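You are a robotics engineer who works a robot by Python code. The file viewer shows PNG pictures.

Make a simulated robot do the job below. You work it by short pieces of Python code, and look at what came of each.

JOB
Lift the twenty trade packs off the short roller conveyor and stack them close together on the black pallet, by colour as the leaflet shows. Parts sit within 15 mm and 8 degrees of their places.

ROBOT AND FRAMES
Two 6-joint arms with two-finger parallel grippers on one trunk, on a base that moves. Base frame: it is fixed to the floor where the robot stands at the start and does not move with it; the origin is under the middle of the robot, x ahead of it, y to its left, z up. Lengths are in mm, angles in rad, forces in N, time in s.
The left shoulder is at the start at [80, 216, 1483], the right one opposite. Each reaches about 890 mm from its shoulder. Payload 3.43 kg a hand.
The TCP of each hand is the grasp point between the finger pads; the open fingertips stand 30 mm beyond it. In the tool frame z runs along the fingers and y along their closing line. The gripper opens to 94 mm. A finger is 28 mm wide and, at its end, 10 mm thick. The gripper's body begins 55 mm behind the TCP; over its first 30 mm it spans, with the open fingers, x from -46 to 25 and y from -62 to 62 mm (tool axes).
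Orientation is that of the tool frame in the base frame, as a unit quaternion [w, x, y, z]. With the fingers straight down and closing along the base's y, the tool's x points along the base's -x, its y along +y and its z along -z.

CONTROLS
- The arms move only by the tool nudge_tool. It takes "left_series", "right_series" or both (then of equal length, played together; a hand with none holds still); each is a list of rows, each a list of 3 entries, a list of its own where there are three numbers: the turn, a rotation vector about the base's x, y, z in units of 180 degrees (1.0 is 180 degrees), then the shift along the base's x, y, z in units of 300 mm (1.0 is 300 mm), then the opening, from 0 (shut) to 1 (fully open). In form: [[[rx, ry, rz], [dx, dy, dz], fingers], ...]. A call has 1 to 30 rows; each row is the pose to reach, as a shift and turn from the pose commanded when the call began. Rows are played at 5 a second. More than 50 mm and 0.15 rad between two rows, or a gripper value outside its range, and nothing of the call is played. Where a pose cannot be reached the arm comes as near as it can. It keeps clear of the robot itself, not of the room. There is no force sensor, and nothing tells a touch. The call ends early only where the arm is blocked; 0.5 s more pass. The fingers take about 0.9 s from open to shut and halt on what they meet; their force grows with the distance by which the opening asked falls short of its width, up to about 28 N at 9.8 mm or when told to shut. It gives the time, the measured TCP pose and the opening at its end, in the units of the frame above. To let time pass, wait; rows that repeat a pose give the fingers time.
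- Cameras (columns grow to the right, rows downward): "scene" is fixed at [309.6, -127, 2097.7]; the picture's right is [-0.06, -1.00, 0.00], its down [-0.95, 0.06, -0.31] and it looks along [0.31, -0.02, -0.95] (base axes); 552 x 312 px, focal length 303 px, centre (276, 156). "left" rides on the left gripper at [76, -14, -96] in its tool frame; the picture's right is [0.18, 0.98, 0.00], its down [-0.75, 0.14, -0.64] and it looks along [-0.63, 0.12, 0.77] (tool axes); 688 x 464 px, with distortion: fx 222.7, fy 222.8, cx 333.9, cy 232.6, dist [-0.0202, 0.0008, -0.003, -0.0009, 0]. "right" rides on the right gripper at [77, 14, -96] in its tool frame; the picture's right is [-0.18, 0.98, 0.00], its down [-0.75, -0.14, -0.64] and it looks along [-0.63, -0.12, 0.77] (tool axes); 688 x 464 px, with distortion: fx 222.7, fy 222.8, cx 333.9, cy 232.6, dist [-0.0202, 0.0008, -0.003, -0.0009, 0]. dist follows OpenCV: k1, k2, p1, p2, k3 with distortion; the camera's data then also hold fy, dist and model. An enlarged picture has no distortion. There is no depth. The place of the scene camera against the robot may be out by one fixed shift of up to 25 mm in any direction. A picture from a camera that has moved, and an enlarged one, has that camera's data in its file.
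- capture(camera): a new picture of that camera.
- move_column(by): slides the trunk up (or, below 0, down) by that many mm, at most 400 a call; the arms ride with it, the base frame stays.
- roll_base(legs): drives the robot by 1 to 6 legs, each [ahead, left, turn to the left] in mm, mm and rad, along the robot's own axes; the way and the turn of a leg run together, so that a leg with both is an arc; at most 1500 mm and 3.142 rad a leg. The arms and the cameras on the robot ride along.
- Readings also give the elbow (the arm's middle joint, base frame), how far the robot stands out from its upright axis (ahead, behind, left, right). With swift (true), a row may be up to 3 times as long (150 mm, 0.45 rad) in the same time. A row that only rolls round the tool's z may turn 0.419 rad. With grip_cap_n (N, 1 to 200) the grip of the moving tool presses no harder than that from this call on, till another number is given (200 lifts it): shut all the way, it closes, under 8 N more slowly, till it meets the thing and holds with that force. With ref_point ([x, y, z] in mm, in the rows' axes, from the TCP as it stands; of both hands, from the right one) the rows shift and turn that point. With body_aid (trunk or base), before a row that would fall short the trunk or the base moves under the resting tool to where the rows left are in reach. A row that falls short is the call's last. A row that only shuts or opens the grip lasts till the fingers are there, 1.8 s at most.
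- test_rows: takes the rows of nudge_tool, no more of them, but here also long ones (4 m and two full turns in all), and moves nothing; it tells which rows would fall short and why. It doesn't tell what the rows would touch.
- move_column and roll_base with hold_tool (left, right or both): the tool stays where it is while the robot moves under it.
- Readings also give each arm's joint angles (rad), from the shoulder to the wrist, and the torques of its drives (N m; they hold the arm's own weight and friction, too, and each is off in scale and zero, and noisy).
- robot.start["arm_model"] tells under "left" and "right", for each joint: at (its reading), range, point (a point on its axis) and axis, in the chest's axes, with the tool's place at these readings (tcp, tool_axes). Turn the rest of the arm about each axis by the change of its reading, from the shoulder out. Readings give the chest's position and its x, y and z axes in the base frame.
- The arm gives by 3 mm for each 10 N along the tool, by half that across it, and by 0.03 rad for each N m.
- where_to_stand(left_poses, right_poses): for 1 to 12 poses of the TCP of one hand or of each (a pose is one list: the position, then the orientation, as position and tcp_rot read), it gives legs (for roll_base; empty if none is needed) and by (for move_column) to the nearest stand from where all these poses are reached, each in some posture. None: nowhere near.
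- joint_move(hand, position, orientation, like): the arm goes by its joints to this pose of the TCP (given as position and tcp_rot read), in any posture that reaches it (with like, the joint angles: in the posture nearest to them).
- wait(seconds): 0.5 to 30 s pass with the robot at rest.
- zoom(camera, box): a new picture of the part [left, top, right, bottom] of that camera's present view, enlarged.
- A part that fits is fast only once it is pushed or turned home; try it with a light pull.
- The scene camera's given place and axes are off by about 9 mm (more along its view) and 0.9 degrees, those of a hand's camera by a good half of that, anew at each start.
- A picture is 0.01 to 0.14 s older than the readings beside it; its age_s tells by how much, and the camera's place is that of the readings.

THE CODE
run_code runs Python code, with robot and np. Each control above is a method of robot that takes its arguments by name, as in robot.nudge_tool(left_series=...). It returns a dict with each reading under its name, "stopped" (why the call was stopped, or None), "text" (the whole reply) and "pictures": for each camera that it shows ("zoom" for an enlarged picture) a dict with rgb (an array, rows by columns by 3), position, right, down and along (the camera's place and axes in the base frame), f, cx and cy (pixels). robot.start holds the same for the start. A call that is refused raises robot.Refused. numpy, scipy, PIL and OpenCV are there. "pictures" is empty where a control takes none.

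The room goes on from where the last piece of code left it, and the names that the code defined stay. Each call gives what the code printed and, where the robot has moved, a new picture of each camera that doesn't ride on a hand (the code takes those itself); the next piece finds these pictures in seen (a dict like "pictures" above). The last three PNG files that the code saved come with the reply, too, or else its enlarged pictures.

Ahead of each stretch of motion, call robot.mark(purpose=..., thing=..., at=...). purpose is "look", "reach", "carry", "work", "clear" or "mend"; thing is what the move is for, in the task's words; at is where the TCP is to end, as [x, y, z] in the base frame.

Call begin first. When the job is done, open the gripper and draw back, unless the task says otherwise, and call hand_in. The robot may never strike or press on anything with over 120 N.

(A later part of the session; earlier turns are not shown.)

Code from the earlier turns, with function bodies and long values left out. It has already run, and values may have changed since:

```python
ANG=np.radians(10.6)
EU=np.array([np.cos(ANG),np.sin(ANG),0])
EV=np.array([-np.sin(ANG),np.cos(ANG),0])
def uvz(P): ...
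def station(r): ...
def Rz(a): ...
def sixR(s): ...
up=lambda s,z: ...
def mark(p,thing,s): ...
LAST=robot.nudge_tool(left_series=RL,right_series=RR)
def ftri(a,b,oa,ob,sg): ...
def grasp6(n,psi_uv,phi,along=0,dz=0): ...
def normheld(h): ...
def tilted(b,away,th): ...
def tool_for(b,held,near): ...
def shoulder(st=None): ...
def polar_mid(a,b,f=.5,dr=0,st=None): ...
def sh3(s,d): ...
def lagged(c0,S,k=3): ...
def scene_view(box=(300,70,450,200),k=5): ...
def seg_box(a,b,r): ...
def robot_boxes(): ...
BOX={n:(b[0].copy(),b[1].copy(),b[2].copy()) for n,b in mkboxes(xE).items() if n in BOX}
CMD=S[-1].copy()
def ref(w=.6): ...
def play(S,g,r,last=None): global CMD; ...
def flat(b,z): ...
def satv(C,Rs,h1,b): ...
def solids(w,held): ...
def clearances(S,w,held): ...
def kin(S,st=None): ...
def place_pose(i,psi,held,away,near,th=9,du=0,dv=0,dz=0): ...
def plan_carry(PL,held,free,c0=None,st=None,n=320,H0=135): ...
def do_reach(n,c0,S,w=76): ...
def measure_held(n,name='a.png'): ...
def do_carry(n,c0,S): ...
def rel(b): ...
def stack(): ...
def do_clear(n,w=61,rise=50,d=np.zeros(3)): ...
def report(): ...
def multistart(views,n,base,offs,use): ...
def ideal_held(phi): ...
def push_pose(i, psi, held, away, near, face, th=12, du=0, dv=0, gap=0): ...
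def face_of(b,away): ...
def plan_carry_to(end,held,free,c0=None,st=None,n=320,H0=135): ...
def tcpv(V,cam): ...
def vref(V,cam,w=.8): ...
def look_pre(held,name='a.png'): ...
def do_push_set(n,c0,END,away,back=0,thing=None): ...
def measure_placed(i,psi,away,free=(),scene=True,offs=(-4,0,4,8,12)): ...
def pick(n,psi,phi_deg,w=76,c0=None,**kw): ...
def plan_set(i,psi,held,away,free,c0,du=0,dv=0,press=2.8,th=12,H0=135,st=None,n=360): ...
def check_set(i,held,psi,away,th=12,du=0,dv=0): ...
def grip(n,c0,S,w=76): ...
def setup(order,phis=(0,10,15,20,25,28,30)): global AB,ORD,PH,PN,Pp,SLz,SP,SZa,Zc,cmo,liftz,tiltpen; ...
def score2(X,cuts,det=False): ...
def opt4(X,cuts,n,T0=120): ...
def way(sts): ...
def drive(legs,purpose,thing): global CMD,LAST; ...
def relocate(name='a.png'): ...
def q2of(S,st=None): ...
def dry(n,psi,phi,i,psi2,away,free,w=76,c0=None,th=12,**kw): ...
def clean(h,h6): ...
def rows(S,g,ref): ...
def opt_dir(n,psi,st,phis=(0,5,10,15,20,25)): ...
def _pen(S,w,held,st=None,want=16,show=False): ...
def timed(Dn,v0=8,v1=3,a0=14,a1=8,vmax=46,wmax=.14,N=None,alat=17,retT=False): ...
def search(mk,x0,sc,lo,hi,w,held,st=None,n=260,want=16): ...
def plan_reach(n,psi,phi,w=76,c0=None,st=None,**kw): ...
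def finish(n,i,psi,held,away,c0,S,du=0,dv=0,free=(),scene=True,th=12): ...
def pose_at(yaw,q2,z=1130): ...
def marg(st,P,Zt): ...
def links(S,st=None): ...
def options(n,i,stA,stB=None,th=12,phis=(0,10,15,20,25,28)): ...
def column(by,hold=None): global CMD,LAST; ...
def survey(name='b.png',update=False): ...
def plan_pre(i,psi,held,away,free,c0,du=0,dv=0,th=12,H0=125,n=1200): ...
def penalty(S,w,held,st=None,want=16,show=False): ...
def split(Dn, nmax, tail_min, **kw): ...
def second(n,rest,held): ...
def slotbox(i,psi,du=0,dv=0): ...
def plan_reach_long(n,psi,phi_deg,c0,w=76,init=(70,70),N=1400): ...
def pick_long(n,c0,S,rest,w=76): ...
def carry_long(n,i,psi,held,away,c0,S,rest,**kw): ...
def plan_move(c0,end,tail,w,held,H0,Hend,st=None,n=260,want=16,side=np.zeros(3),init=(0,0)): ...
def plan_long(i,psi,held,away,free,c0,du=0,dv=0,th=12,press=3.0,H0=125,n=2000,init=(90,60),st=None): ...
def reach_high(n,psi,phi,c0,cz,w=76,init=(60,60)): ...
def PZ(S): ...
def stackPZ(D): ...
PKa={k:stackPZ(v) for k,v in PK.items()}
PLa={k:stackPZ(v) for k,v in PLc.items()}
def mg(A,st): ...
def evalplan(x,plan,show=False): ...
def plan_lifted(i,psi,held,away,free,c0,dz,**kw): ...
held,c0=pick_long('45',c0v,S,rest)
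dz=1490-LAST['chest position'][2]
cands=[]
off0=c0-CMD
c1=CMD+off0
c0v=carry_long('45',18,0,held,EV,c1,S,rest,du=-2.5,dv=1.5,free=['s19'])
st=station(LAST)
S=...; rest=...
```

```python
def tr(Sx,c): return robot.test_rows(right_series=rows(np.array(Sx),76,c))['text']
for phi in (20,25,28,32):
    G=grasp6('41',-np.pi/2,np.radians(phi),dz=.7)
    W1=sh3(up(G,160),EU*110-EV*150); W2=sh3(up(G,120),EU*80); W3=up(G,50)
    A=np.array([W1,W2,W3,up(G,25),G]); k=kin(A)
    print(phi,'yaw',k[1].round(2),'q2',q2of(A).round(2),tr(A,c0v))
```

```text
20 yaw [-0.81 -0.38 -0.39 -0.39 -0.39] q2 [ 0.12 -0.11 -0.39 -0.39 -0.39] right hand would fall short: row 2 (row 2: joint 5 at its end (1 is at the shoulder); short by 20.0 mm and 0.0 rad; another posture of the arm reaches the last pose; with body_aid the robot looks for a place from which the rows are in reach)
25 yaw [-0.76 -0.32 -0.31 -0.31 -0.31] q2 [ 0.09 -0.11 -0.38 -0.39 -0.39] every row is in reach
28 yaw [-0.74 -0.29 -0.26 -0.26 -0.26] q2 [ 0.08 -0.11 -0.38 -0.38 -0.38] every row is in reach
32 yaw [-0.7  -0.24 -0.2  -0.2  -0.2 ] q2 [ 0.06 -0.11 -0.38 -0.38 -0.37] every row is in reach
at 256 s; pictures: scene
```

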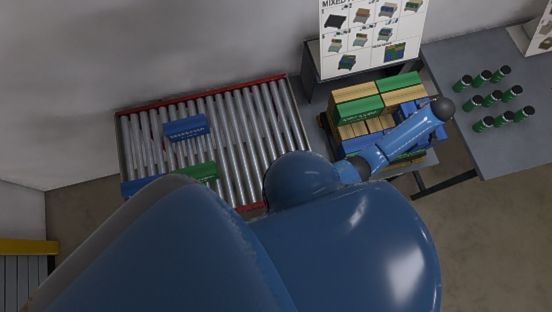

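```python
st=station(LAST); shd=shoulder(); print(uvz(shd))
def probe(y,r,zw=1160):
    az=ANG+st[2]+y; Wr=np.array([shd[0]+r*np.cos(az),shd[1]+r*np.sin(az),zw]); s=np.r_[0,0,0,az,0,np.radians(10)]
    s[:3]=Wr+205*sixR(s)[:,2]; return s
for y in (-1.3,-1.1,-.95,-.8,-.7,-.6,-.5,-.4,-.3,-.2,0):
    rs=np.arange(400,150,-12); A=np.array([up(probe(y,400),120)]+[probe(y,r) for r in rs]); t=tr(A,c0v)
    import re
    m=re.search(r'\(row (\d+): ([^;]*);',t); k=int(m.group(1))-2 if m else None
    print(y,kin(A)[1][1].round(2),None if k is None else (q2of(A)[k].round(2),q2of(A)[k+1].round(2),m.group(2)), q2of(A)[-1].round(2))
```

```text
[ 363.901 -264.549 1490.2  ]
-1.3 -1.3 (np.float64(-0.21), np.float64(-0.24), "the arm would meet the robot's body") -0.56
-1.1 -1.1 (np.float64(-0.21), np.float64(-0.24), "the arm would meet the robot's body") -0.56
-0.95 -0.95 (np.float64(-0.21), np.float64(-0.24), "the arm would meet the robot's body") -0.56
-0.8 -0.8 (np.float64(-0.24), np.float64(-0.27), "the arm would meet the robot's body") -0.56
-0.7 -0.7 (np.float64(-0.24), np.float64(-0.27), "the arm would meet the robot's body") -0.56
-0.6 -0.6 (np.float64(-0.27), np.float64(-0.31), "the arm would meet the robot's body") -0.56
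-0.5 -0.5 (np.float64(-0.31), np.float64(-0.34), "the arm would meet the robot's body") -0.56
-0.4 -0.4 (np.float64(-0.38), np.float64(-0.41), "the arm would meet the robot's body") -0.56
-0.3 -0.3 (np.float64(-0.52), np.float64(-0.56), "the arm would meet the robot's body") -0.56
-0.2 -0.2 None -0.56
0 0.0 None -0.56
at 256 s; pictures: scene
```

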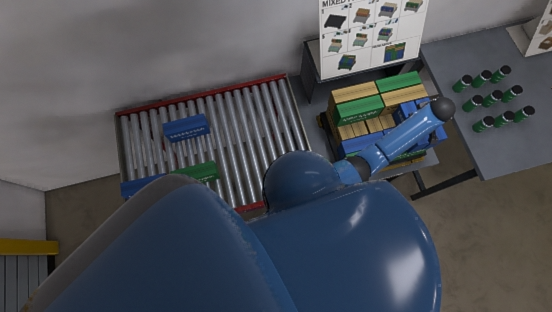

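```python
_penalty0=penalty
def bodym(S,st=None): return q2of(S,st)-np.interp(kin(S,st)[1],[-.95,-.7,-.6,-.5,-.4,-.3,-.2],[-.21,-.24,-.27,-.31,-.38,-.52,-.58])
def penalty(S,w,held,st=None,want=16,show=False):
    b=bodym(S,st).min()
    if show: print(f'  body margin {b:.2f}',end='')
    return _penalty0(S,w,held,st,want,show)+(max(0,.09-b)*100)**2
def showp(S,st=None): print(np.c_[[uvz(s[:3]) for s in S],np.degrees(S[:,3:]),kin(S,st)[0],kin(S,st)[2]*100,bodym(S,st)*100].round(0)[1::2])
S,rest=plan_reach_long('41',-np.pi/2,28,c0v,init=(40,60),N=2400); showp(S); print(rest is None)
b=BOX.pop('41')
try: Sd,rd=plan_long(17,0,ideal_held(np.radians(28)),EV,EV-.6*EU,S[-1],du=-2.5,dv=1.5,press=2.8,init=(40,0),H0=135,n=2400)
finally: BOX['41']=b
```

```text
reach 41 16 16
  body margin 0.09  q2>=-0.38 q4<=2.19 links 141  pen=0.0 d<=582 wrist<=1.90 yaw -1.61..-0.26 near: [(9.2, 'tipB', '41', 94), (9.6, 'finA', '41', 99), (9.6, 'finB', '41', 99), (9.8, 'tipA', '41', 97)]
every row is in reach
[[ 602. -778. 1095.    3.  -12.   16.  540.  169.   68.]
 [ 618. -686. 1095.  -14.  -12.   19.  463.  174.   46.]
 [ 627. -591. 1085.  -31.  -12.   21.  406.  175.   26.]
 [ 630. -497. 1067.  -48.  -13.   23.  381.  181.   13.]
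 [ 622. -407. 1037.  -65.  -11.   25.  385.  191.   10.]
 [ 593. -354.  991.  -77.   -4.   27.  395.  182.   13.]
 [ 579. -338.  955.  -81.    0.   28.  416.  172.   16.]
 [ 579. -338.  932.  -81.    0.   28.  435.  166.   16.]]
True
 carry 20 20
  body margin 0.09  q2>=-0.38 q4<=2.27 links 167  pen=0.2 d<=545 wrist<=1.95 yaw -1.67..-0.26 near: [(0.1, 'pack', 'conv', 0), (4.0, 'pack', 's2', 100), (4.0, 'pack', 's6', 100), (4.0, 'pack', 's8', 100), (4.2, 'pack', 's9', 100), (4.5, 'pack', 's7', 100), (5.3, 'pack', 's12', 100), (5.3, 'pack', 's13', 100)]
right hand would fall short: row 6, 7, 8, 9, 10, 11, 12, 13, 14, 15, 16, 17, 18, 19, 20 (row 6: the arm is stretched; short by 21.0 mm and 0.052 rad; no clear posture reaches the last pose from here; it does with the base -424.0 mm ahead and -424.0 to the left; with body_aid the robot looks for a place from which the rows are in reach)
[[ 587. -339.  961.  -80.   -1.   26.  414.  175.]
 [ 615. -409. 1036.  -70.  -10.   23.  387.  196.]
 [ 597. -534. 1090.  -47.  -12.   25.  356.  179.]
 [ 578. -635. 1105.  -22.  -12.   27.  387.  168.]
 [ 575. -703. 1091.   -1.  -12.   28.  459.  167.]
 [ 583. -751. 1069.   11.  -12.   28.  525.  162.]
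 [ 589. -761. 1042.   11.  -12.   28.  548.  153.]]
at 256 s; pictures: scene
```

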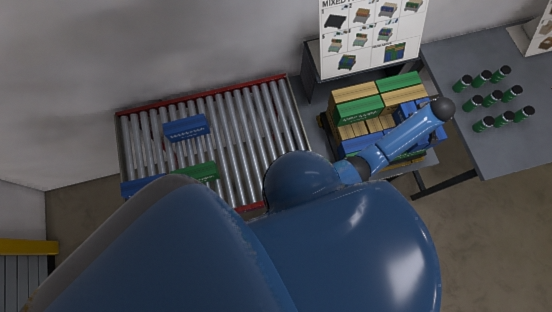

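```python
held,c0=pick_long('41',c0v,S,rest)
S,rest=plan_long(17,0,held,EV,EV-.6*EU,c0,du=-2.5,dv=1.5,press=2.8,init=(40,0),H0=125,n=2400); print(rest is None)
```

```text
t=260.7 stopped=None w=54.7 err uvz=[-3.   1.6  0.5] ang=[-0.1   0.13 -0.09] reading-cam=[ 2.2  1.7 -1.5] chest z=1490.2 q=[0.25, -0.382, 0.0, 1.984, -0.485, -1.66, 1.681]
  cam shift [0.3 0.2 1.4] [ 0.1 -0.4  0.6]
  3dof: lateral -0.2 along 10.2 top below tcp 13.2 pitch 27.92 yaw -0.01 roll 0.11
  6dof: lateral 0.2 along 10.4 top below tcp 13.4 pitch 28.25 yaw -0.11 roll -0.58
  moved [-2.8 -0.3  0. ] (62, 0.94) (67, 0.93)
  seen - aim [-2.2  1.4  1.6]
 carry 21 21
  body margin 0.09  q2>=-0.39 q4<=2.26 links 167  pen=0.5 d<=543 wrist<=1.96 yaw -1.67..-0.25 near: [(-0.7, 'pack', 'conv', 0), (4.0, 'pack', 's2', 100), (4.0, 'pack', 's6', 100), (4.0, 'pack', 's8', 100), (4.1, 'pack', 's9', 100), (4.5, 'pack', 's7', 100), (5.3, 'pack', 's12', 100), (5.3, 'pack', 's13', 100)]
every row is in reach
[[ 580. -336.  964.  -82.   -1.   28.  412.  177.]
 [ 608. -388. 1032.  -79.   -7.   27.  385.  196.]
 [ 611. -511. 1079.  -56.  -12.   27.  368.  180.]
 [ 579. -600. 1101.  -31.  -12.   28.  366.  167.]
 [ 570. -680. 1098.   -8.  -12.   28.  431.  167.]
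 [ 576. -736. 1083.    9.  -12.   28.  503.  167.]
 [ 587. -760. 1049.   11.  -12.   28.  544.  155.]]
True
at 261 s; pictures: scene, c.png
```

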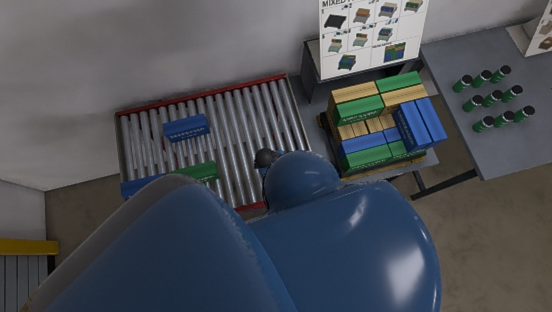

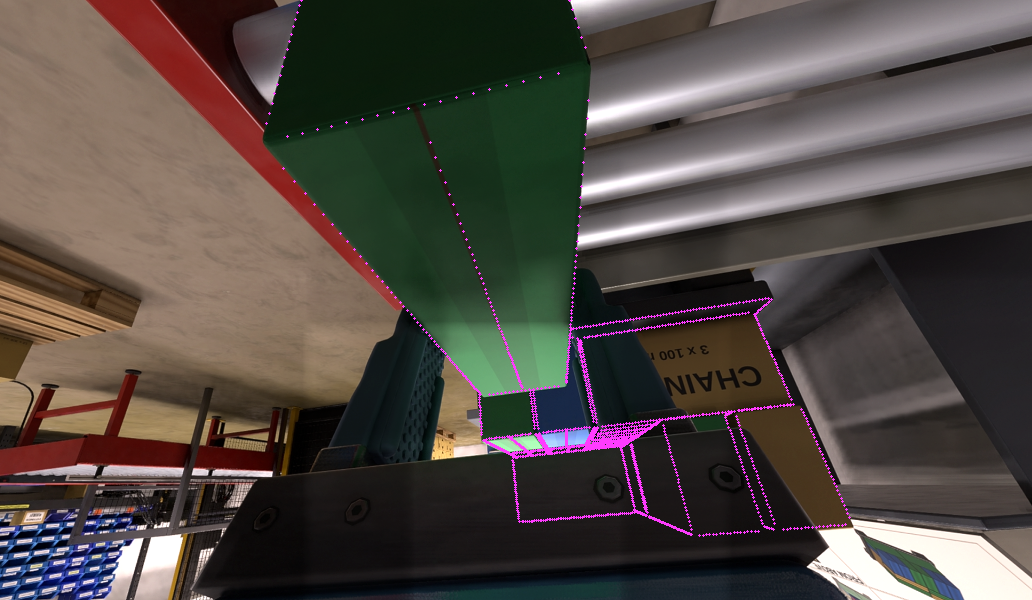

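```python
B=survey('d.png')
c0v=carry_long('41',17,0,held,EV,c0,S,rest,du=-2.5,dv=1.5,free=[])
```

```text
cam shift [-0.1  0.2 -0. ] [ 0.3  0.5 -0.1]
  s5: +0.5 +0.1 -0.1 None;  s4: +0.6 +0.2 -0.1 None;  s3: +1.7 -3.9 +0.0 (25, 1.0);  s2: -0.8 -6.0 +0.2 (33, 1.0);  s1: +0.2 -0.7 -0.0 (33, 1.0);  s0: -0.6 -3.1 +0.1 (69, 0.99);  s7: +2.9 +0.4 -0.0 (34, 1.0);  s6: +0.8 +1.2 +0.1 (128, 0.99);  s9: +2.4 +2.1 +0.2 (81, 1.0);  s8: +2.6 +1.2 +0.1 (166, 1.0);  s11: +0.5 -0.7 +0.1 (96, 1.0);  s10: +0.7 +1.6 -0.3 (129, 0.97);  s13: -2.2 -0.4 +0.1 (116, 0.98);  s12: -2.8 +1.9 +0.3 (166, 0.99);  s19: -3.0 -1.1 +0.3 (128, 0.99);  s18: -2.9 +2.3 +0.0 (165, 0.99);(105, 0.97)
 t=265.3 stopped=None w=54.7 err uvz=[ 2.  -2.3  2.1] ang=[ 0.   -0.04  0.21] reading-cam=[-0.2  2.8 -0.7] chest z=1490.5 q=[1.66, 0.358, 0.0, 1.51, 0.414, -1.532, -1.292]
  cam shift [ 0.7  0.3 -0.6] [-0.1 -1.2  0.3]
  in hand: along 9.7 top 13.0 pitch 27.63 roll -1.20
  off aim [ 2.9 -1.8 -1.3] [-0.03 -0.19  0.11] pressed by 1.5 {'h': (75, 0.89), 's2': (21, 1.0), 's1': (33, 0.85), 's0': (34, 0.71), 's6': (69, 0.72), 's8': (19, 1.0), 's11': (1, 0.0), 's13': (22, 0.95), 's12': (28, 1.0), 's19': (70, 0.84), 's18': (60, 0.9)}
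  clearances when open {('tipB', 's18'): 8.7, ('pack', 's3'): 0.8, ('pack', 's2'): -0.1, ('pack', 's7'): -0.3, ('pack', 's6'): 5.6, ('pack', 's9'): -0.5, ('pack', 's8'): 5.7, ('pack', 's13'): 1.8, ('pack', 's12'): 2.0, ('pack', 's18'): 4.3} torques [1.1, 14.71, -0.04, 6.21, 0.03, -0.03, -0.01]
 t=267.6 stopped=None w=60.7 err uvz=[0.6 0.1 0. ] ang=[0.01 0.05 0.02] reading-cam=[-0.4 -0.  -1.7] chest z=1490.4 q=[1.662, 0.391, 0.0, 1.62, 0.415, -1.665, -1.234]
  cam shift [ 1.7 -1.9 -1.5] [-0.8 -0.8 -0.5]
  cam shift [-0.3 -0.4 -0.6] [0.3 0.2 0.7]
   {'P': (31, 0.97), 's17': (129, 0.92)}
  s5: du +0.5 dv +0.1 yaw -0.1;  s4: du +0.6 dv +0.2 yaw -0.1;  s3: du +1.6 dv -4.5 yaw -0.0;  s2: du -1.0 dv -6.9 yaw +0.1;  s1: du +0.1 dv -1.5 yaw -0.0;  s0: du -0.7 dv -3.9 yaw +0.1;  s7: du +2.8 dv -0.5 yaw -0.1;  s6: du +0.8 dv +0.4 yaw +0.1;  s9: du +2.5 dv +1.2 yaw +0.2;  s8: du +2.6 dv +0.4 yaw +0.1;  s11: du +0.6 dv -1.4 yaw -0.1;  s10: du +0.2 dv +0.7 yaw -0.1;  s13: du -2.3 dv -1.2 yaw +0.2;  s12: du -3.2 dv +0.9 yaw +0.4;  s19: du -2.9 dv -1.6 yaw +0.3;  s18: du -2.2 dv +1.4 yaw +0.0;  s17: du +2.0 dv -1.5 yaw +0.2;
at 268 s; pictures: scene, c.png, a.png, b.png
```

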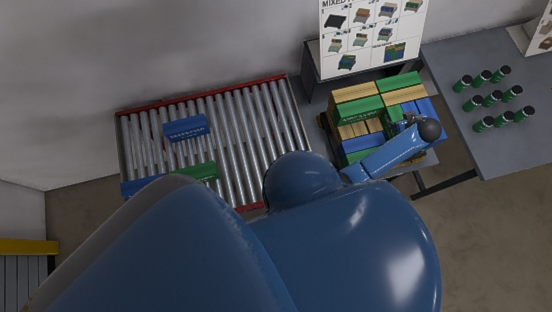

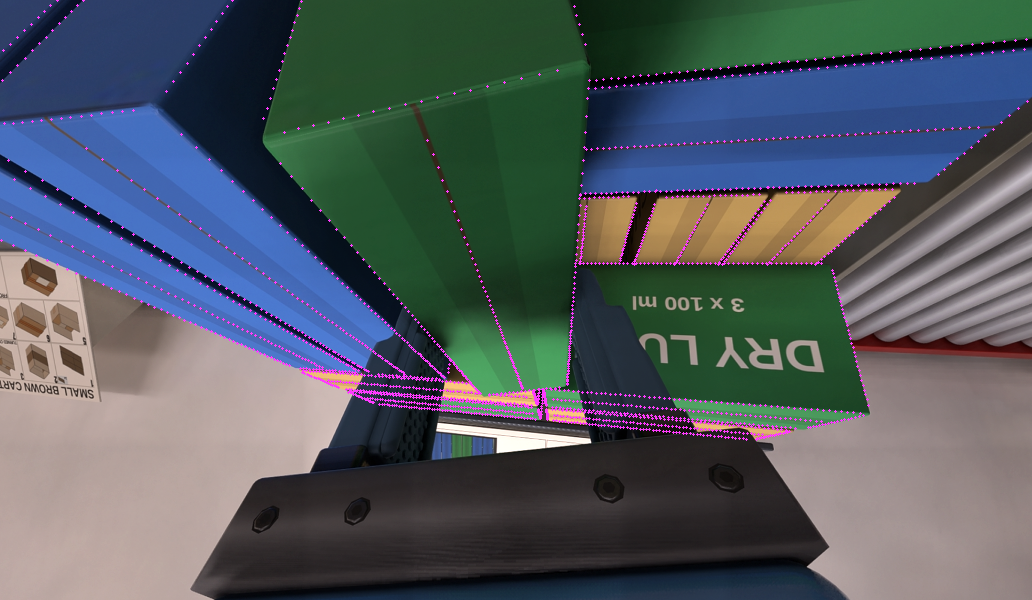

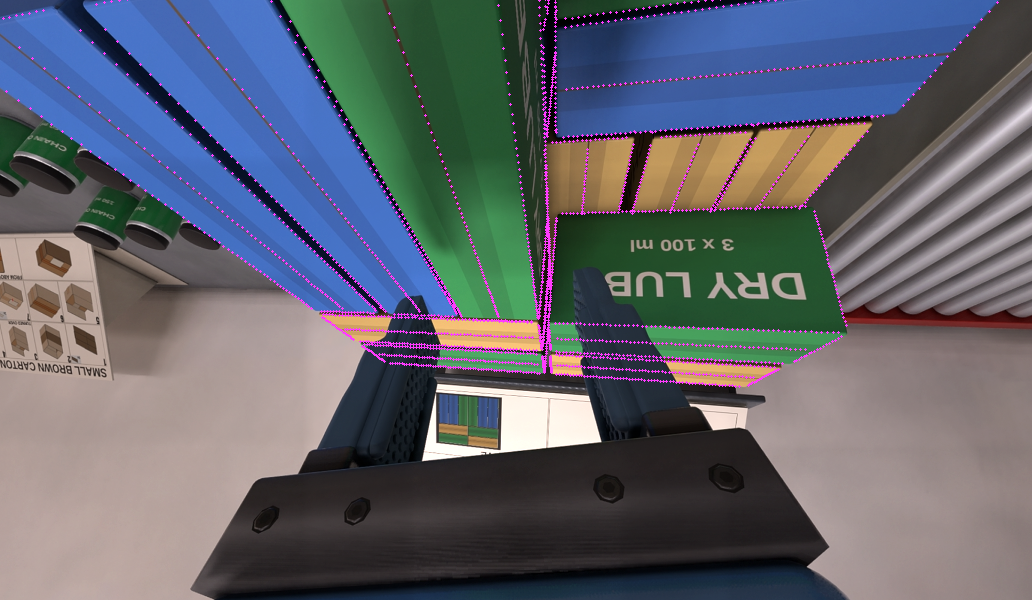

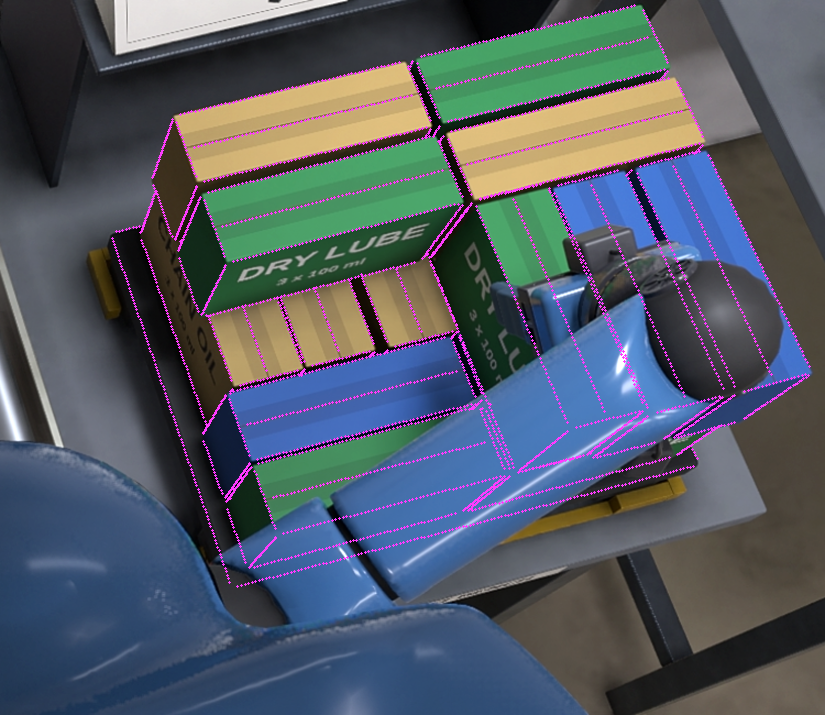

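```python
BOX['s17']=slotbox(17,0,.2,-1.5)
st=station(LAST); print('16',marg(st,*PLa[16]).min(-1).round().T.tolist())
S,rest=plan_reach_long('22',np.pi/2,20,c0v,init=(60,60),N=2000); showp(S); print(rest is None)
```

```text
16 [[27.0, 42.0, 50.0, 59.0, 68.0, 70.0], [27.0, 11.0, 4.0, -2.0, -7.0, -10.0]]
 reach 22 23 23
  body margin 0.16  q2>=-0.08 q4<=2.13 links 150  pen=0.0 d<=528 wrist<=1.96 yaw -1.66..0.31 near: [(9.5, 'tipA', '22', 96), (9.6, 'finA', '22', 99), (9.6, 'finB', '22', 99), (9.8, 'tipB', '22', 98)]
every row is in reach
[[ 602. -719. 1094.   17.  -11.   28.  503.  174.   54.]
 [ 630. -633. 1089.   31.  -10.   27.  464.  185.   42.]
 [ 656. -543. 1083.   44.   -8.   27.  432.  192.   32.]
 [ 676. -452. 1076.   57.   -6.   27.  408.  196.   23.]
 [ 691. -360. 1066.   69.   -4.   26.  397.  196.   17.]
 [ 699. -268. 1054.   79.   -2.   26.  398.  192.   18.]
 [ 698. -176. 1036.   88.   -1.   25.  413.  184.   37.]
 [ 686.  -87. 1011.   94.   -0.   23.  438.  173.   52.]
 [ 670.   -6.  985.   98.   -0.   21.  474.  162.   58.]
 [ 660.   41.  969.  101.   -0.   20.  502.  156.   65.]
 [ 660.   42.  938.  101.    0.   20.  523.  147.   64.]]
True
at 268 s; pictures: scene
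```

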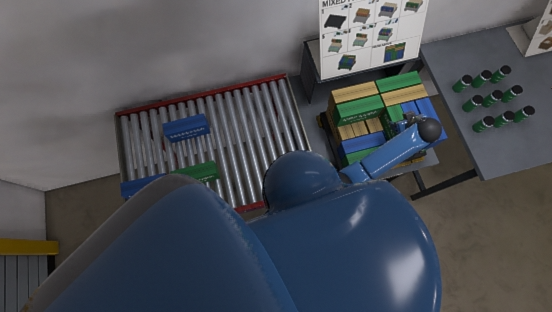

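```python
held,c0=pick_long('22',c0v,S,rest)
B=survey()
S,rest=plan_long(16,0,held,EV,EV-.6*EU,c0,du=-3.5,dv=1.5,press=2.8,init=(60,20),H0=100,n=2400); print(rest is None)
```

```text
t=273.9 stopped=None w=54.8 err uvz=[ 0.7  3.6 -1. ] ang=[-0.22  0.2   0.18] reading-cam=[ 0.2 -0.9 -0.5] chest z=1490.4 q=[-0.309, 0.068, 0.0, 1.588, 0.279, -1.442, -0.909]
  cam shift [-0.   0.1  0.8] [-0.  -0.2 -0.2]
  3dof: lateral 0.3 along 3.6 top below tcp 9.4 pitch 20.18 yaw 0.14 roll 0.21
  6dof: lateral -0.1 along 3.8 top below tcp 11.2 pitch 20.17 yaw 0.16 roll 0.23
  moved [0.1 1.3 0. ] (40, 0.68) (54, 0.94)
  seen - aim [ 0.5  2.9 -0.1]
  cam shift [-0.1  0.2  0. ] [ 0.3  0.4 -0.1]
  s5: +0.5 +0.1 -0.1 None;  s4: +0.6 +0.2 -0.1 None;  s3: +1.6 -4.5 -0.0 None;  s2: -0.8 -6.0 +0.3 (33, 0.97);  s1: +0.2 -0.8 -0.0 (33, 1.0);  s0: -0.6 -3.2 +0.1 (69, 0.99);  s7: +2.2 +0.7 -0.1 (10, 1.0);  s6: +0.8 +1.1 +0.1 (128, 0.99);  s9: +2.3 +2.1 +0.2 (57, 1.0);  s8: +2.6 +1.2 +0.1 (165, 1.0);  s11: +0.5 -1.1 +0.1 (96, 1.0);  s10: +0.7 +1.5 -0.3 (128, 0.97);  s13: -2.2 -0.9 +0.3 (108, 0.96);  s12: -2.8 +1.8 +0.3 (166, 0.99);  s19: -3.4 -1.1 +0.3 (128, 0.99);  s18: -3.2 +2.0 -0.0 (127, 0.99);  s17: -2.1 -0.8 -0.0 (166, 1.0);(104, 0.99)
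 carry 24 24
  body margin 0.11  q2>=-0.10 q4<=2.27 links 178  pen=0.0 d<=530 wrist<=1.97 yaw -1.57..0.31 near: [(-0.8, 'pack', 'conv', 0), (3.9, 'pack', 's8', 100), (4.0, 'pack', 's1', 100), (4.0, 'pack', 's6', 100), (5.8, 'pack', 's2', 100), (5.9, 'pack', 's12', 100), (9.9, 'pack', 's13', 100), (10.0, 'pack', 's17', 100)]
every row is in reach
[[ 665.   36.  958.  102.    0.   18.  512.  156.]
 [ 693.  -58. 1018.   97.   -0.   12.  456.  186.]
 [ 704. -197. 1046.   80.   -4.   12.  399.  191.]
 [ 688. -337. 1069.   62.   -7.   13.  369.  195.]
 [ 621. -461. 1078.   44.   -8.   15.  357.  197.]
 [ 567. -585. 1083.   23.  -10.   18.  394.  191.]
 [ 577. -674. 1077.   11.  -12.   20.  457.  176.]
 [ 593. -700. 1046.   11.  -12.   20.  498.  164.]]
True
at 274 s; pictures: scene, c.png, b.png
```

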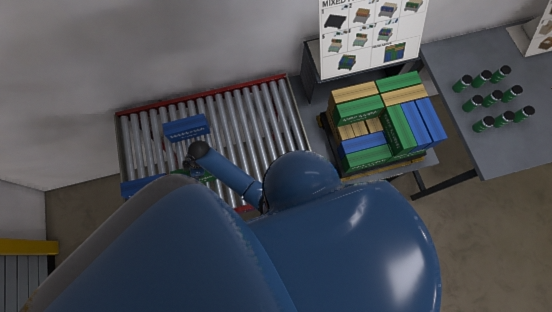

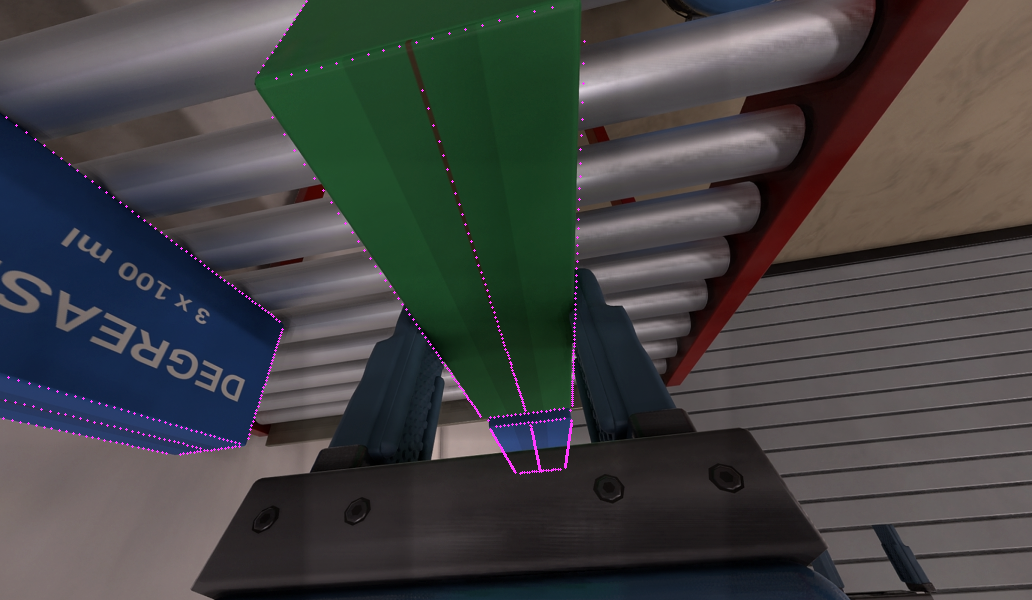

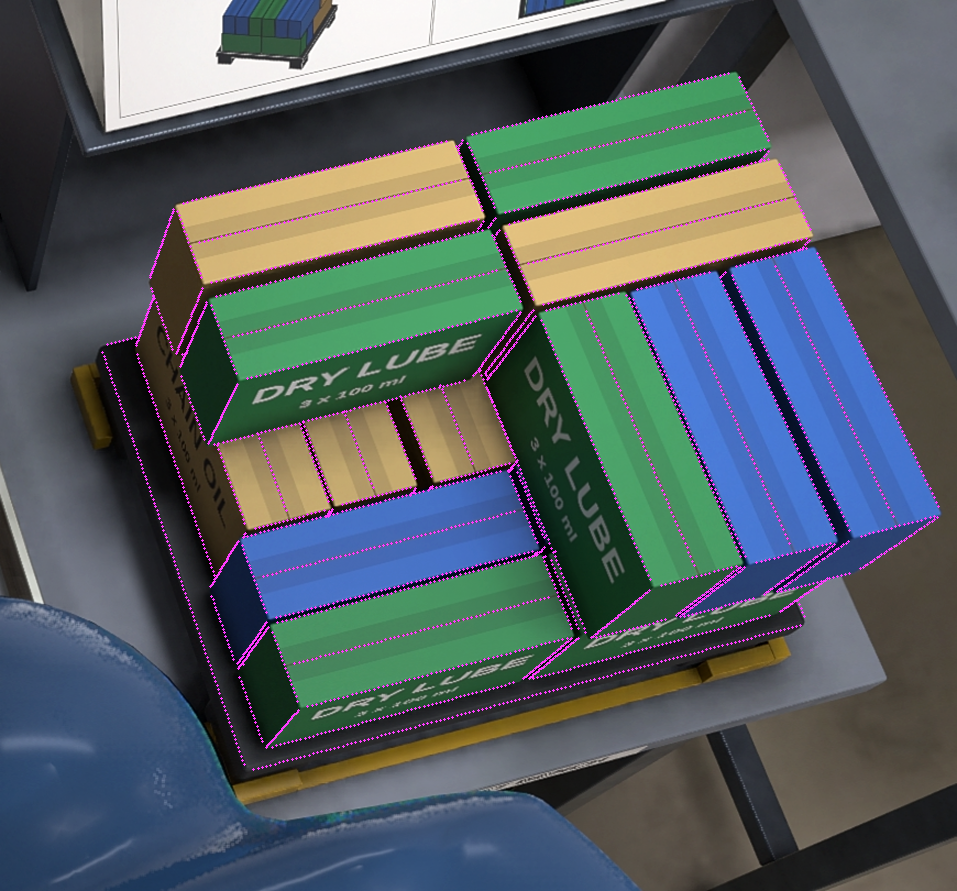

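```python
BOX['s17']=slotbox(17,0,-2.1,-1.5)
c0v=carry_long('22',16,0,held,EV,c0,S,rest,du=-3.5,dv=1.5,free=[])
```

```text
t=279.1 stopped=None w=54.8 err uvz=[-0.6 -1.6  2. ] ang=[0.29 0.09 0.05] reading-cam=[ 0.7  1.3 -0.2] chest z=1489.7 q=[1.557, 0.23, 0.0, 1.726, 0.253, -1.63, -1.176]
  cam shift [ 0.1 -0.8  0.3] [ 0.8  1.6 -1.5]
  in hand: along 4.0 top 11.6 pitch 20.30 roll 0.64
  off aim [-0.4 -2.4 -0.4] [ 0.11 -0.12  0.19] pressed by 2.4 {'h': (58, 0.93), 's1': (18, 1.0), 's0': (35, 0.94), 's6': (50, 0.94), 's8': (24, 1.0), 's11': (6, 0.33), 's13': (36, 1.0), 's12': (18, 0.94), 's19': (67, 0.79), 's18': (69, 0.99), 's17': (68, 0.85)}
  clearances when open {('pack', 's2'): 2.1, ('pack', 's1'): 4.1, ('pack', 's6'): 0.6, ('pack', 's8'): 0.5, ('pack', 's13'): 7.0, ('pack', 's12'): 5.9, ('pack', 's17'): 6.6} torques [0.48, 13.21, -0.06, 7.4, -0.07, 0.33, 0.11]
 t=281.1 stopped=None w=60.6 err uvz=[-1.  -1.3  1.2] ang=[0.24 0.13 0.1 ] reading-cam=[-0.5  1.3 -1.1] chest z=1490.0 q=[1.559, 0.274, 0.0, 1.829, 0.258, -1.773, -1.14]
  cam shift [ 0.2 -1.6 -0.9] [-1.2 -1.   0.5]
  cam shift [-0.2 -0.7 -1. ] [0.4 0.3 1.2]
   {'P': (41, 0.95), 's16': (109, 0.92)}
  s5: du +0.5 dv +0.1 yaw -0.1;  s4: du +0.6 dv +0.2 yaw -0.1;  s3: du +1.6 dv -4.5 yaw -0.0;  s2: du -1.0 dv -6.9 yaw +0.1;  s1: du +0.1 dv -1.5 yaw -0.0;  s0: du -0.7 dv -3.9 yaw +0.1;  s7: du +2.8 dv -0.5 yaw -0.1;  s6: du +0.8 dv +0.4 yaw +0.1;  s9: du +2.5 dv +1.2 yaw +0.2;  s8: du +2.6 dv +0.4 yaw +0.1;  s11: du +0.6 dv -1.4 yaw -0.1;  s10: du +0.2 dv +0.7 yaw -0.1;  s13: du -2.3 dv -1.2 yaw +0.2;  s12: du -3.2 dv +0.9 yaw +0.4;  s19: du -2.9 dv -1.6 yaw +0.3;  s18: du -2.2 dv +1.4 yaw +0.0;  s17: du -2.1 dv -1.5 yaw +0.0;  s16: du -4.1 dv -1.8 yaw +0.1;
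at 281 s; pictures: scene, c.png, a.png, b.png
```

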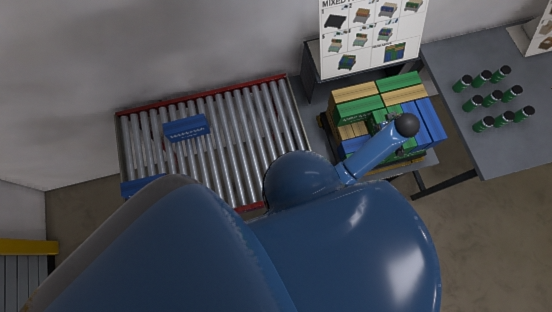

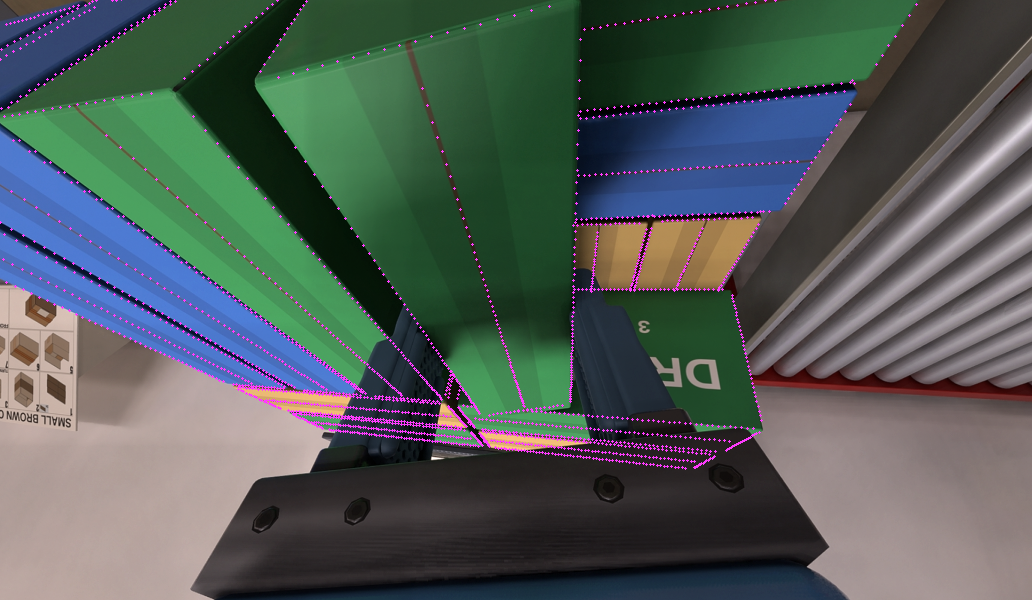

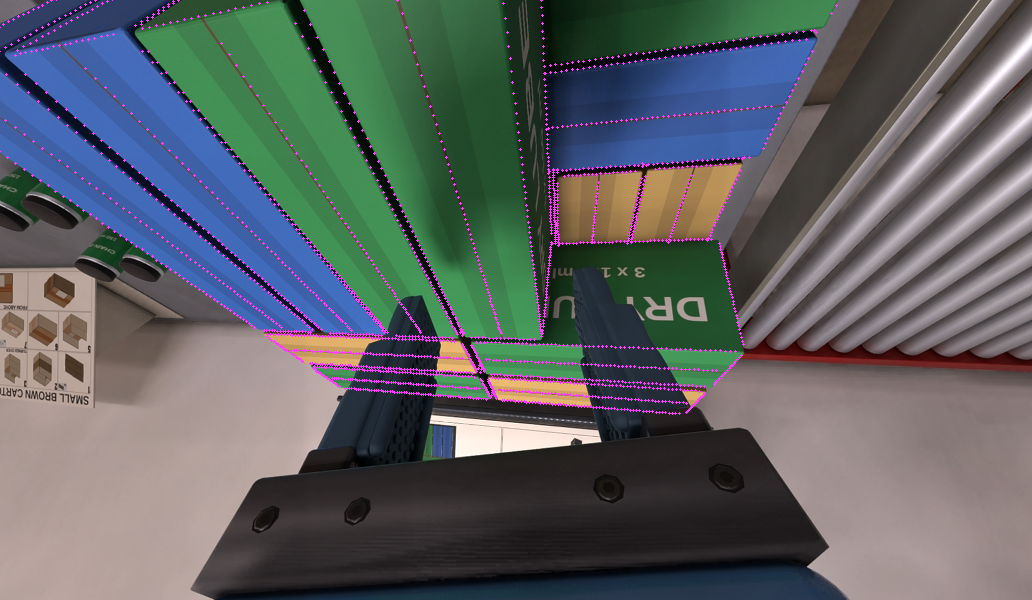

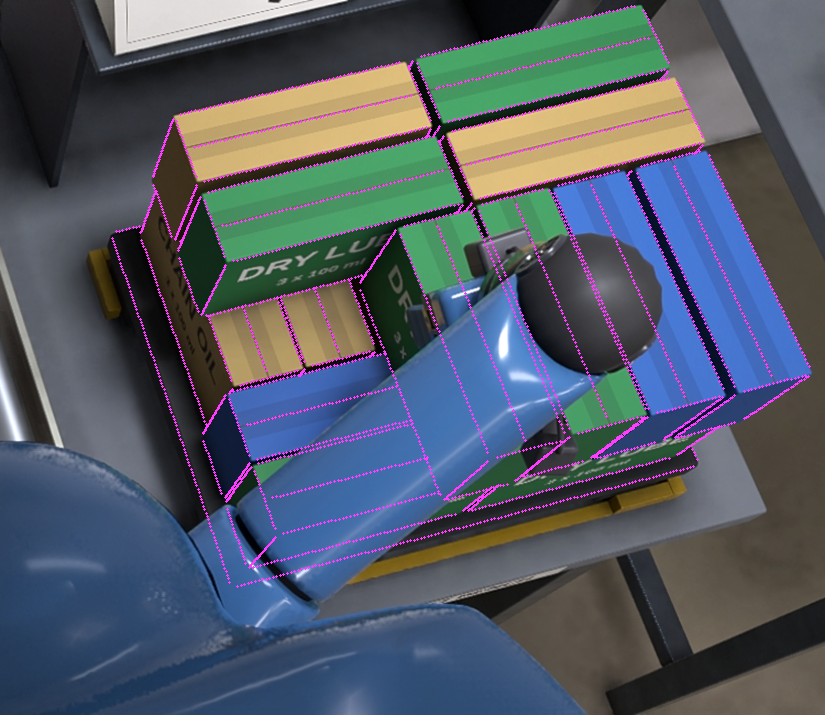

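```python
st=station(LAST)
for n,i in(('24',15),('12',14)): print(n,marg(st,*PKa[n]).min(-1).round().T.tolist(),i,marg(st,*PLa[i]).min(-1).round().T.tolist())
S,rest=plan_reach_long('24',np.pi/2,25,c0v,init=(0,0),N=2000); showp(S); print(rest is None)
```

```text
24 [[-22.0, -7.0, -1.0, 3.0, 6.0, 6.0], [-22.0, -40.0, -50.0, -61.0, -74.0, -81.0]] 15 [[8.0, 27.0, 38.0, 48.0, 53.0, 50.0], [8.0, -11.0, -20.0, -27.0, -34.0, -37.0]]
12 [[-14.0, 14.0, 26.0, 36.0, 45.0, 50.0], [-14.0, -44.0, -60.0, -77.0, -94.0, -104.0]] 14 [[-5.0, 19.0, 32.0, 28.0, 23.0, 20.0], [-5.0, -29.0, -39.0, -49.0, -57.0, -61.0]]
 reach 24 22 22
  body margin 0.19  q2>=-0.03 q4<=2.10 links 144  pen=0.0 d<=674 wrist<=1.87 yaw -1.56..0.03 near: [(9.6, 'finA', '24', 99), (9.6, 'finB', '24', 99), (9.6, 'tipB', '24', 96), (9.8, 'tipA', '24', 98)]
every row is in reach
[[ 610. -659. 1091.   18.  -11.   21.  455.  181.   42.]
 [ 644. -574. 1084.   33.  -10.   23.  425.  186.   32.]
 [ 679. -486. 1076.   47.   -9.   24.  407.  187.   23.]
 [ 713. -398. 1065.   59.   -9.   25.  404.  184.   19.]
 [ 747. -310. 1054.   69.   -8.   25.  417.  177.   23.]
 [ 780. -221. 1041.   77.   -8.   25.  447.  170.   40.]
 [ 812. -133. 1027.   85.   -7.   25.  494.  162.   73.]
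 [ 845.  -46. 1008.   94.   -5.   25.  559.  152.   92.]
 [ 871.   19.  981.  100.   -2.   25.  629.  139.  113.]
 [ 879.   39.  954.  102.    0.   25.  662.  126.  125.]
 [ 879.   39.  932.  102.    0.   25.  674.  115.  130.]]
True
at 281 s; pictures: scene
```

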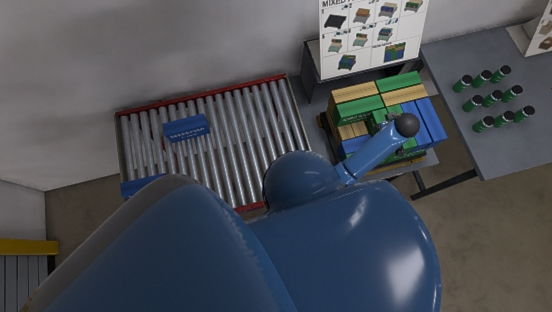

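```python
held,c0=pick_long('24',c0v,S,rest)
B=survey()
S,rest=plan_long(15,0,held,EV,EV-.6*EU,c0,du=-3.5,dv=1.5,press=2.8,init=(0,0),H0=70,n=2400); print(rest is None)
```

```text
t=287.2 stopped=None w=54.7 err uvz=[0.3 1.9 0.2] ang=[ 0.08 -0.25 -0.07] reading-cam=[ 0.3 -0.1  0.7] chest z=1490.0 q=[-0.035, 0.721, 0.0, 0.564, 0.443, -1.15, -1.351]
  cam shift [ 0.4 -0.5  1.9] [-0.4  0.6  1.1]
  3dof: lateral 0.4 along 6.6 top below tcp 12.7 pitch 24.90 yaw 0.01 roll -0.32
  6dof: lateral 0.4 along 6.6 top below tcp 12.7 pitch 24.84 yaw 0.02 roll -0.40
  moved [0.7 0.5 0. ] (61, 0.93) (65, 0.95)
  seen - aim [0.6 1.1 1.7]
  cam shift [-0.1  0.1 -0. ] [ 0.3  0.4 -0.1]
  s5: +0.5 +0.1 -0.1 None;  s4: +0.6 +0.2 -0.1 None;  s3: +1.6 -4.5 -0.0 None;  s2: -1.0 -6.9 +0.1 None;  s1: +0.2 -0.9 -0.0 (33, 1.0);  s0: -0.6 -3.3 +0.1 (69, 0.99);  s7: +2.8 -0.5 -0.1 None;  s6: +0.8 +0.9 +0.0 (97, 0.99);  s9: +2.2 +2.5 +0.2 (43, 0.98);  s8: +2.6 +1.0 +0.1 (130, 1.0);  s11: +0.5 -1.2 +0.1 (96, 1.0);  s10: +0.7 +1.4 -0.3 (128, 0.97);  s13: -2.2 -0.9 +0.1 (95, 0.98);  s12: -2.8 +1.6 +0.2 (146, 0.99);  s19: -3.5 -1.3 +0.3 (128, 0.99);  s18: -3.2 +1.9 -0.1 (127, 0.99);  s17: -1.9 -0.9 +0.0 (115, 0.99);  s16: -4.2 -1.1 +0.0 (159, 0.96);(104, 0.99)
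 carry 23 23
  body margin 0.11  q2>=-0.10 q4<=2.26 links 157  pen=0.0 d<=674 wrist<=1.96 yaw -1.55..0.04 near: [(-0.7, 'pack', 'conv', 0), (4.0, 'pack', 's0', 100), (4.0, 'pack', 's6', 100), (4.0, 'pack', 's8', 100), (4.7, 'pack', 's1', 100), (5.5, 'pack', 's12', 100), (10.2, 'pack', 's16', 100)]
every row is in reach
[[ 873.   27.  957.  101.   -0.   25.  651.  131.]
 [ 825.  -78.  996.   89.   -0.   24.  550.  159.]
 [ 766. -205. 1028.   72.   -0.   23.  456.  176.]
 [ 701. -331. 1055.   53.   -0.   21.  391.  189.]
 [ 628. -453. 1075.   33.   -2.   19.  363.  197.]
 [ 565. -560. 1085.   14.  -10.   24.  365.  183.]
 [ 584. -628. 1071.   11.  -12.   25.  423.  171.]
 [ 590. -638. 1043.   11.  -12.   25.  449.  162.]]
True
at 287 s; pictures: scene, c.png, b.png
```

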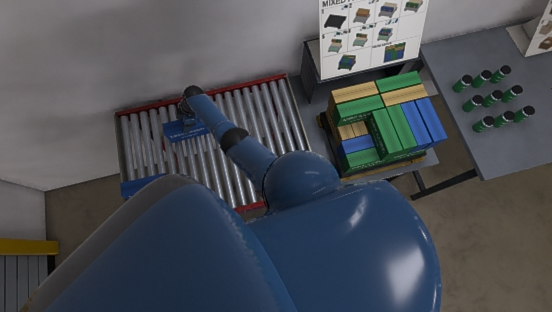

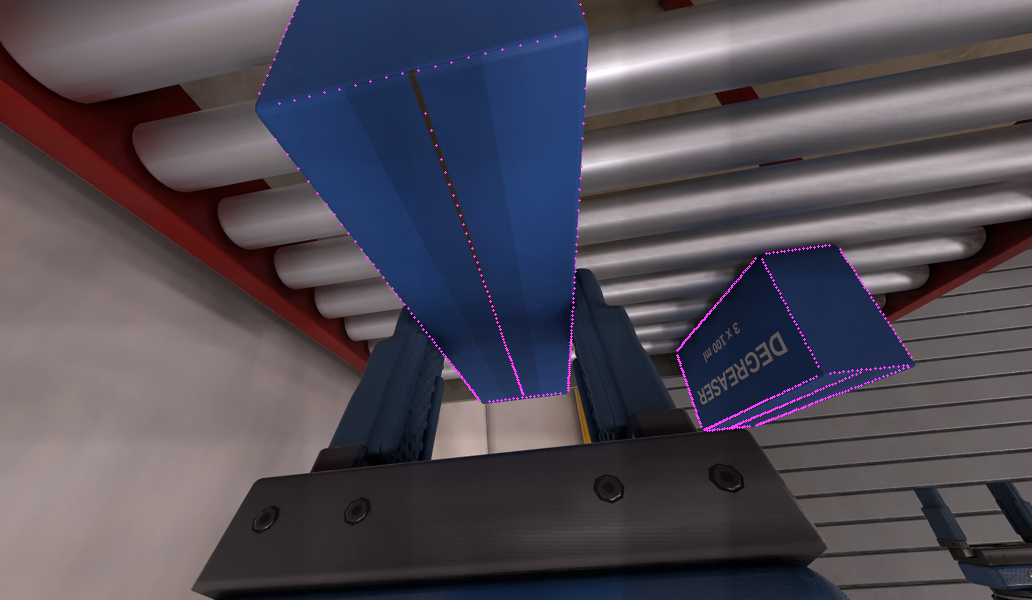

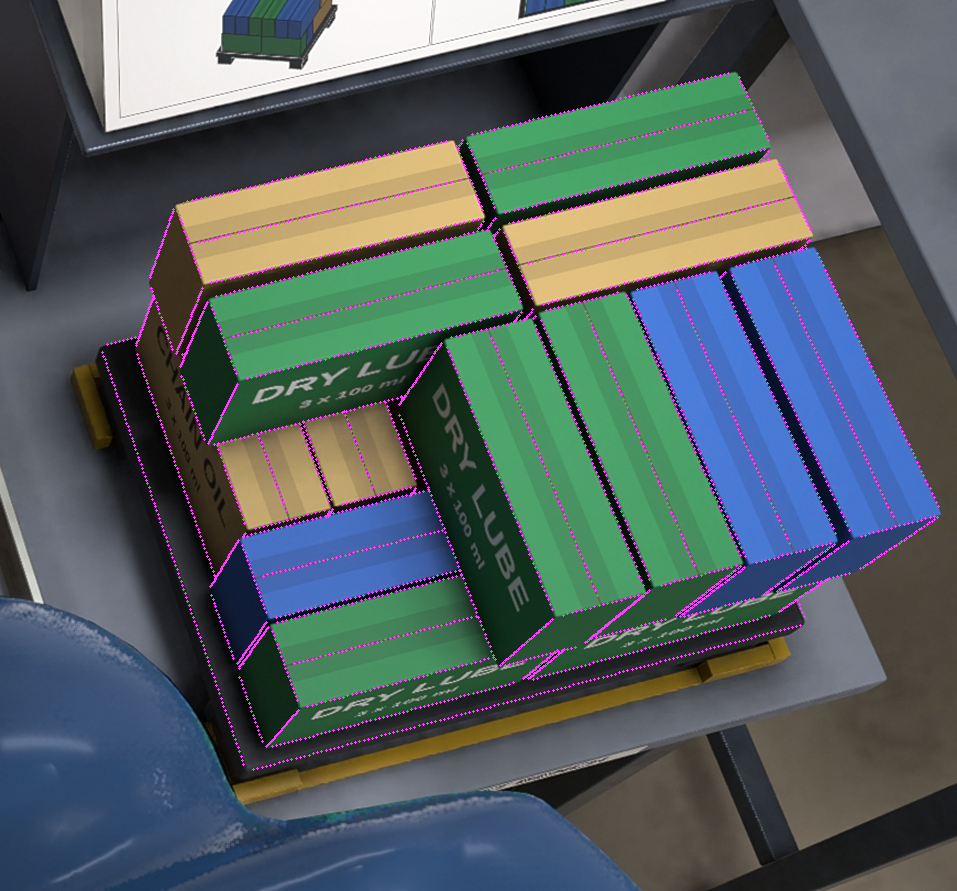

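```python
S,rest=plan_long(15,0,held,EV,EV-.6*EU,c0,du=-3.3,dv=.5,press=2.8,init=(0,0),H0=60,n=2400)
assert penalty(lagged(c0,S)[:-7],55,held)<3
c0v=carry_long('24',15,0,held,EV,c0,S,rest,du=-3.3,dv=.5,free=[])
```

```text
carry 23 23
  body margin 0.11  q2>=-0.10 q4<=2.20 links 157  pen=0.0 d<=674 wrist<=1.96 yaw -1.55..0.04 near: [(-0.7, 'pack', 'conv', 0), (4.0, 'pack', 's0', 99), (4.0, 'pack', 's6', 99), (4.0, 'pack', 's8', 99), (4.5, 'pack', 's1', 99), (5.2, 'pack', 's12', 99), (9.2, 'pack', 's16', 99)]
every row is in reach
[[ 875.   27.  956.  102.    0.   25.  654.  131.]
 [ 832.  -80.  993.   93.    2.   24.  568.  163.]
 [ 777. -209. 1022.   75.    2.   24.  476.  177.]
 [ 707. -332. 1044.   54.    3.   23.  410.  188.]
 [ 627. -450. 1061.   31.    3.   21.  379.  196.]
 [ 570. -558. 1075.   14.   -8.   24.  377.  183.]
 [ 584. -629. 1070.   11.  -12.   25.  424.  171.]
 [ 590. -639. 1043.   11.  -12.   25.  450.  162.]]
 t=292.2 stopped=None w=54.7 err uvz=[-2.1 -0.2  1.9] ang=[-0.    0.28  0.23] reading-cam=[ 1.6  0.5 -0.4] chest z=1490.6 q=[1.543, 0.061, 0.0, 1.925, 0.326, -1.625, -1.145]
  cam shift [ 1.4 -1.1 -0.5] [-0.  -0.3 -0.4]
  in hand: along 6.3 top 13.0 pitch 25.04 roll 0.05
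  off aim [-0.4 -0.9 -1.4] [ 0.3  -0.23  0.05] pressed by 1.4 {'h': (64, 1.0), 's0': (19, 1.0), 's6': (23, 0.91), 's8': (8, 1.0), 's11': (42, 0.52), 's13': (64, 1.0), 's12': (6, 0.83), 's19': (47, 0.81), 's18': (52, 0.94), 's17': (69, 0.65), 's16': (59, 0.85)}
  clearances when open {('pack', 's1'): 0.2, ('pack', 's0'): 1.0, ('pack', 's6'): -0.4, ('pack', 's8'): -0.6, ('pack', 's12'): 5.1, ('pack', 's16'): 7.8} torques [0.94, 9.56, 0.16, 5.59, -0.39, 0.5, -0.04]
 t=294.3 stopped=None w=60.7 err uvz=[-0.4 -0.3 -0.7] ang=[ 0.05 -0.17  0.15] reading-cam=[ 0.1  0.9 -2. ] chest z=1490.6 q=[1.538, 0.108, 0.0, 2.033, 0.326, -1.766, -1.094]
  cam shift [ 1.1 -1.2 -0.8] [-1.8  0.4 -0.1]
  cam shift [-0.3 -0.4 -0.9] [0.4 0.2 1.3]
   {'P': (53, 0.94), 's15': (109, 0.92)}
  s5: du +0.5 dv +0.1 yaw -0.1;  s4: du +0.6 dv +0.2 yaw -0.1;  s3: du +1.6 dv -4.5 yaw -0.0;  s2: du -1.0 dv -6.9 yaw +0.1;  s1: du +0.1 dv -1.5 yaw -0.0;  s0: du -0.7 dv -3.9 yaw +0.1;  s7: du +2.8 dv -0.5 yaw -0.1;  s6: du +0.8 dv +0.4 yaw +0.1;  s9: du +2.5 dv +1.2 yaw +0.2;  s8: du +2.6 dv +0.4 yaw +0.1;  s11: du +0.6 dv -1.4 yaw -0.1;  s10: du +0.2 dv +0.7 yaw -0.1;  s13: du -2.3 dv -1.2 yaw +0.2;  s12: du -3.2 dv +0.9 yaw +0.4;  s19: du -2.9 dv -1.6 yaw +0.3;  s18: du -2.2 dv +1.4 yaw +0.0;  s17: du -2.1 dv -1.5 yaw +0.0;  s16: du -4.1 dv -1.8 yaw +0.1;  s15: du -4.4 dv +0.1 yaw +0.1;
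at 294 s; pictures: scene, c.png, a.png, b.png
```

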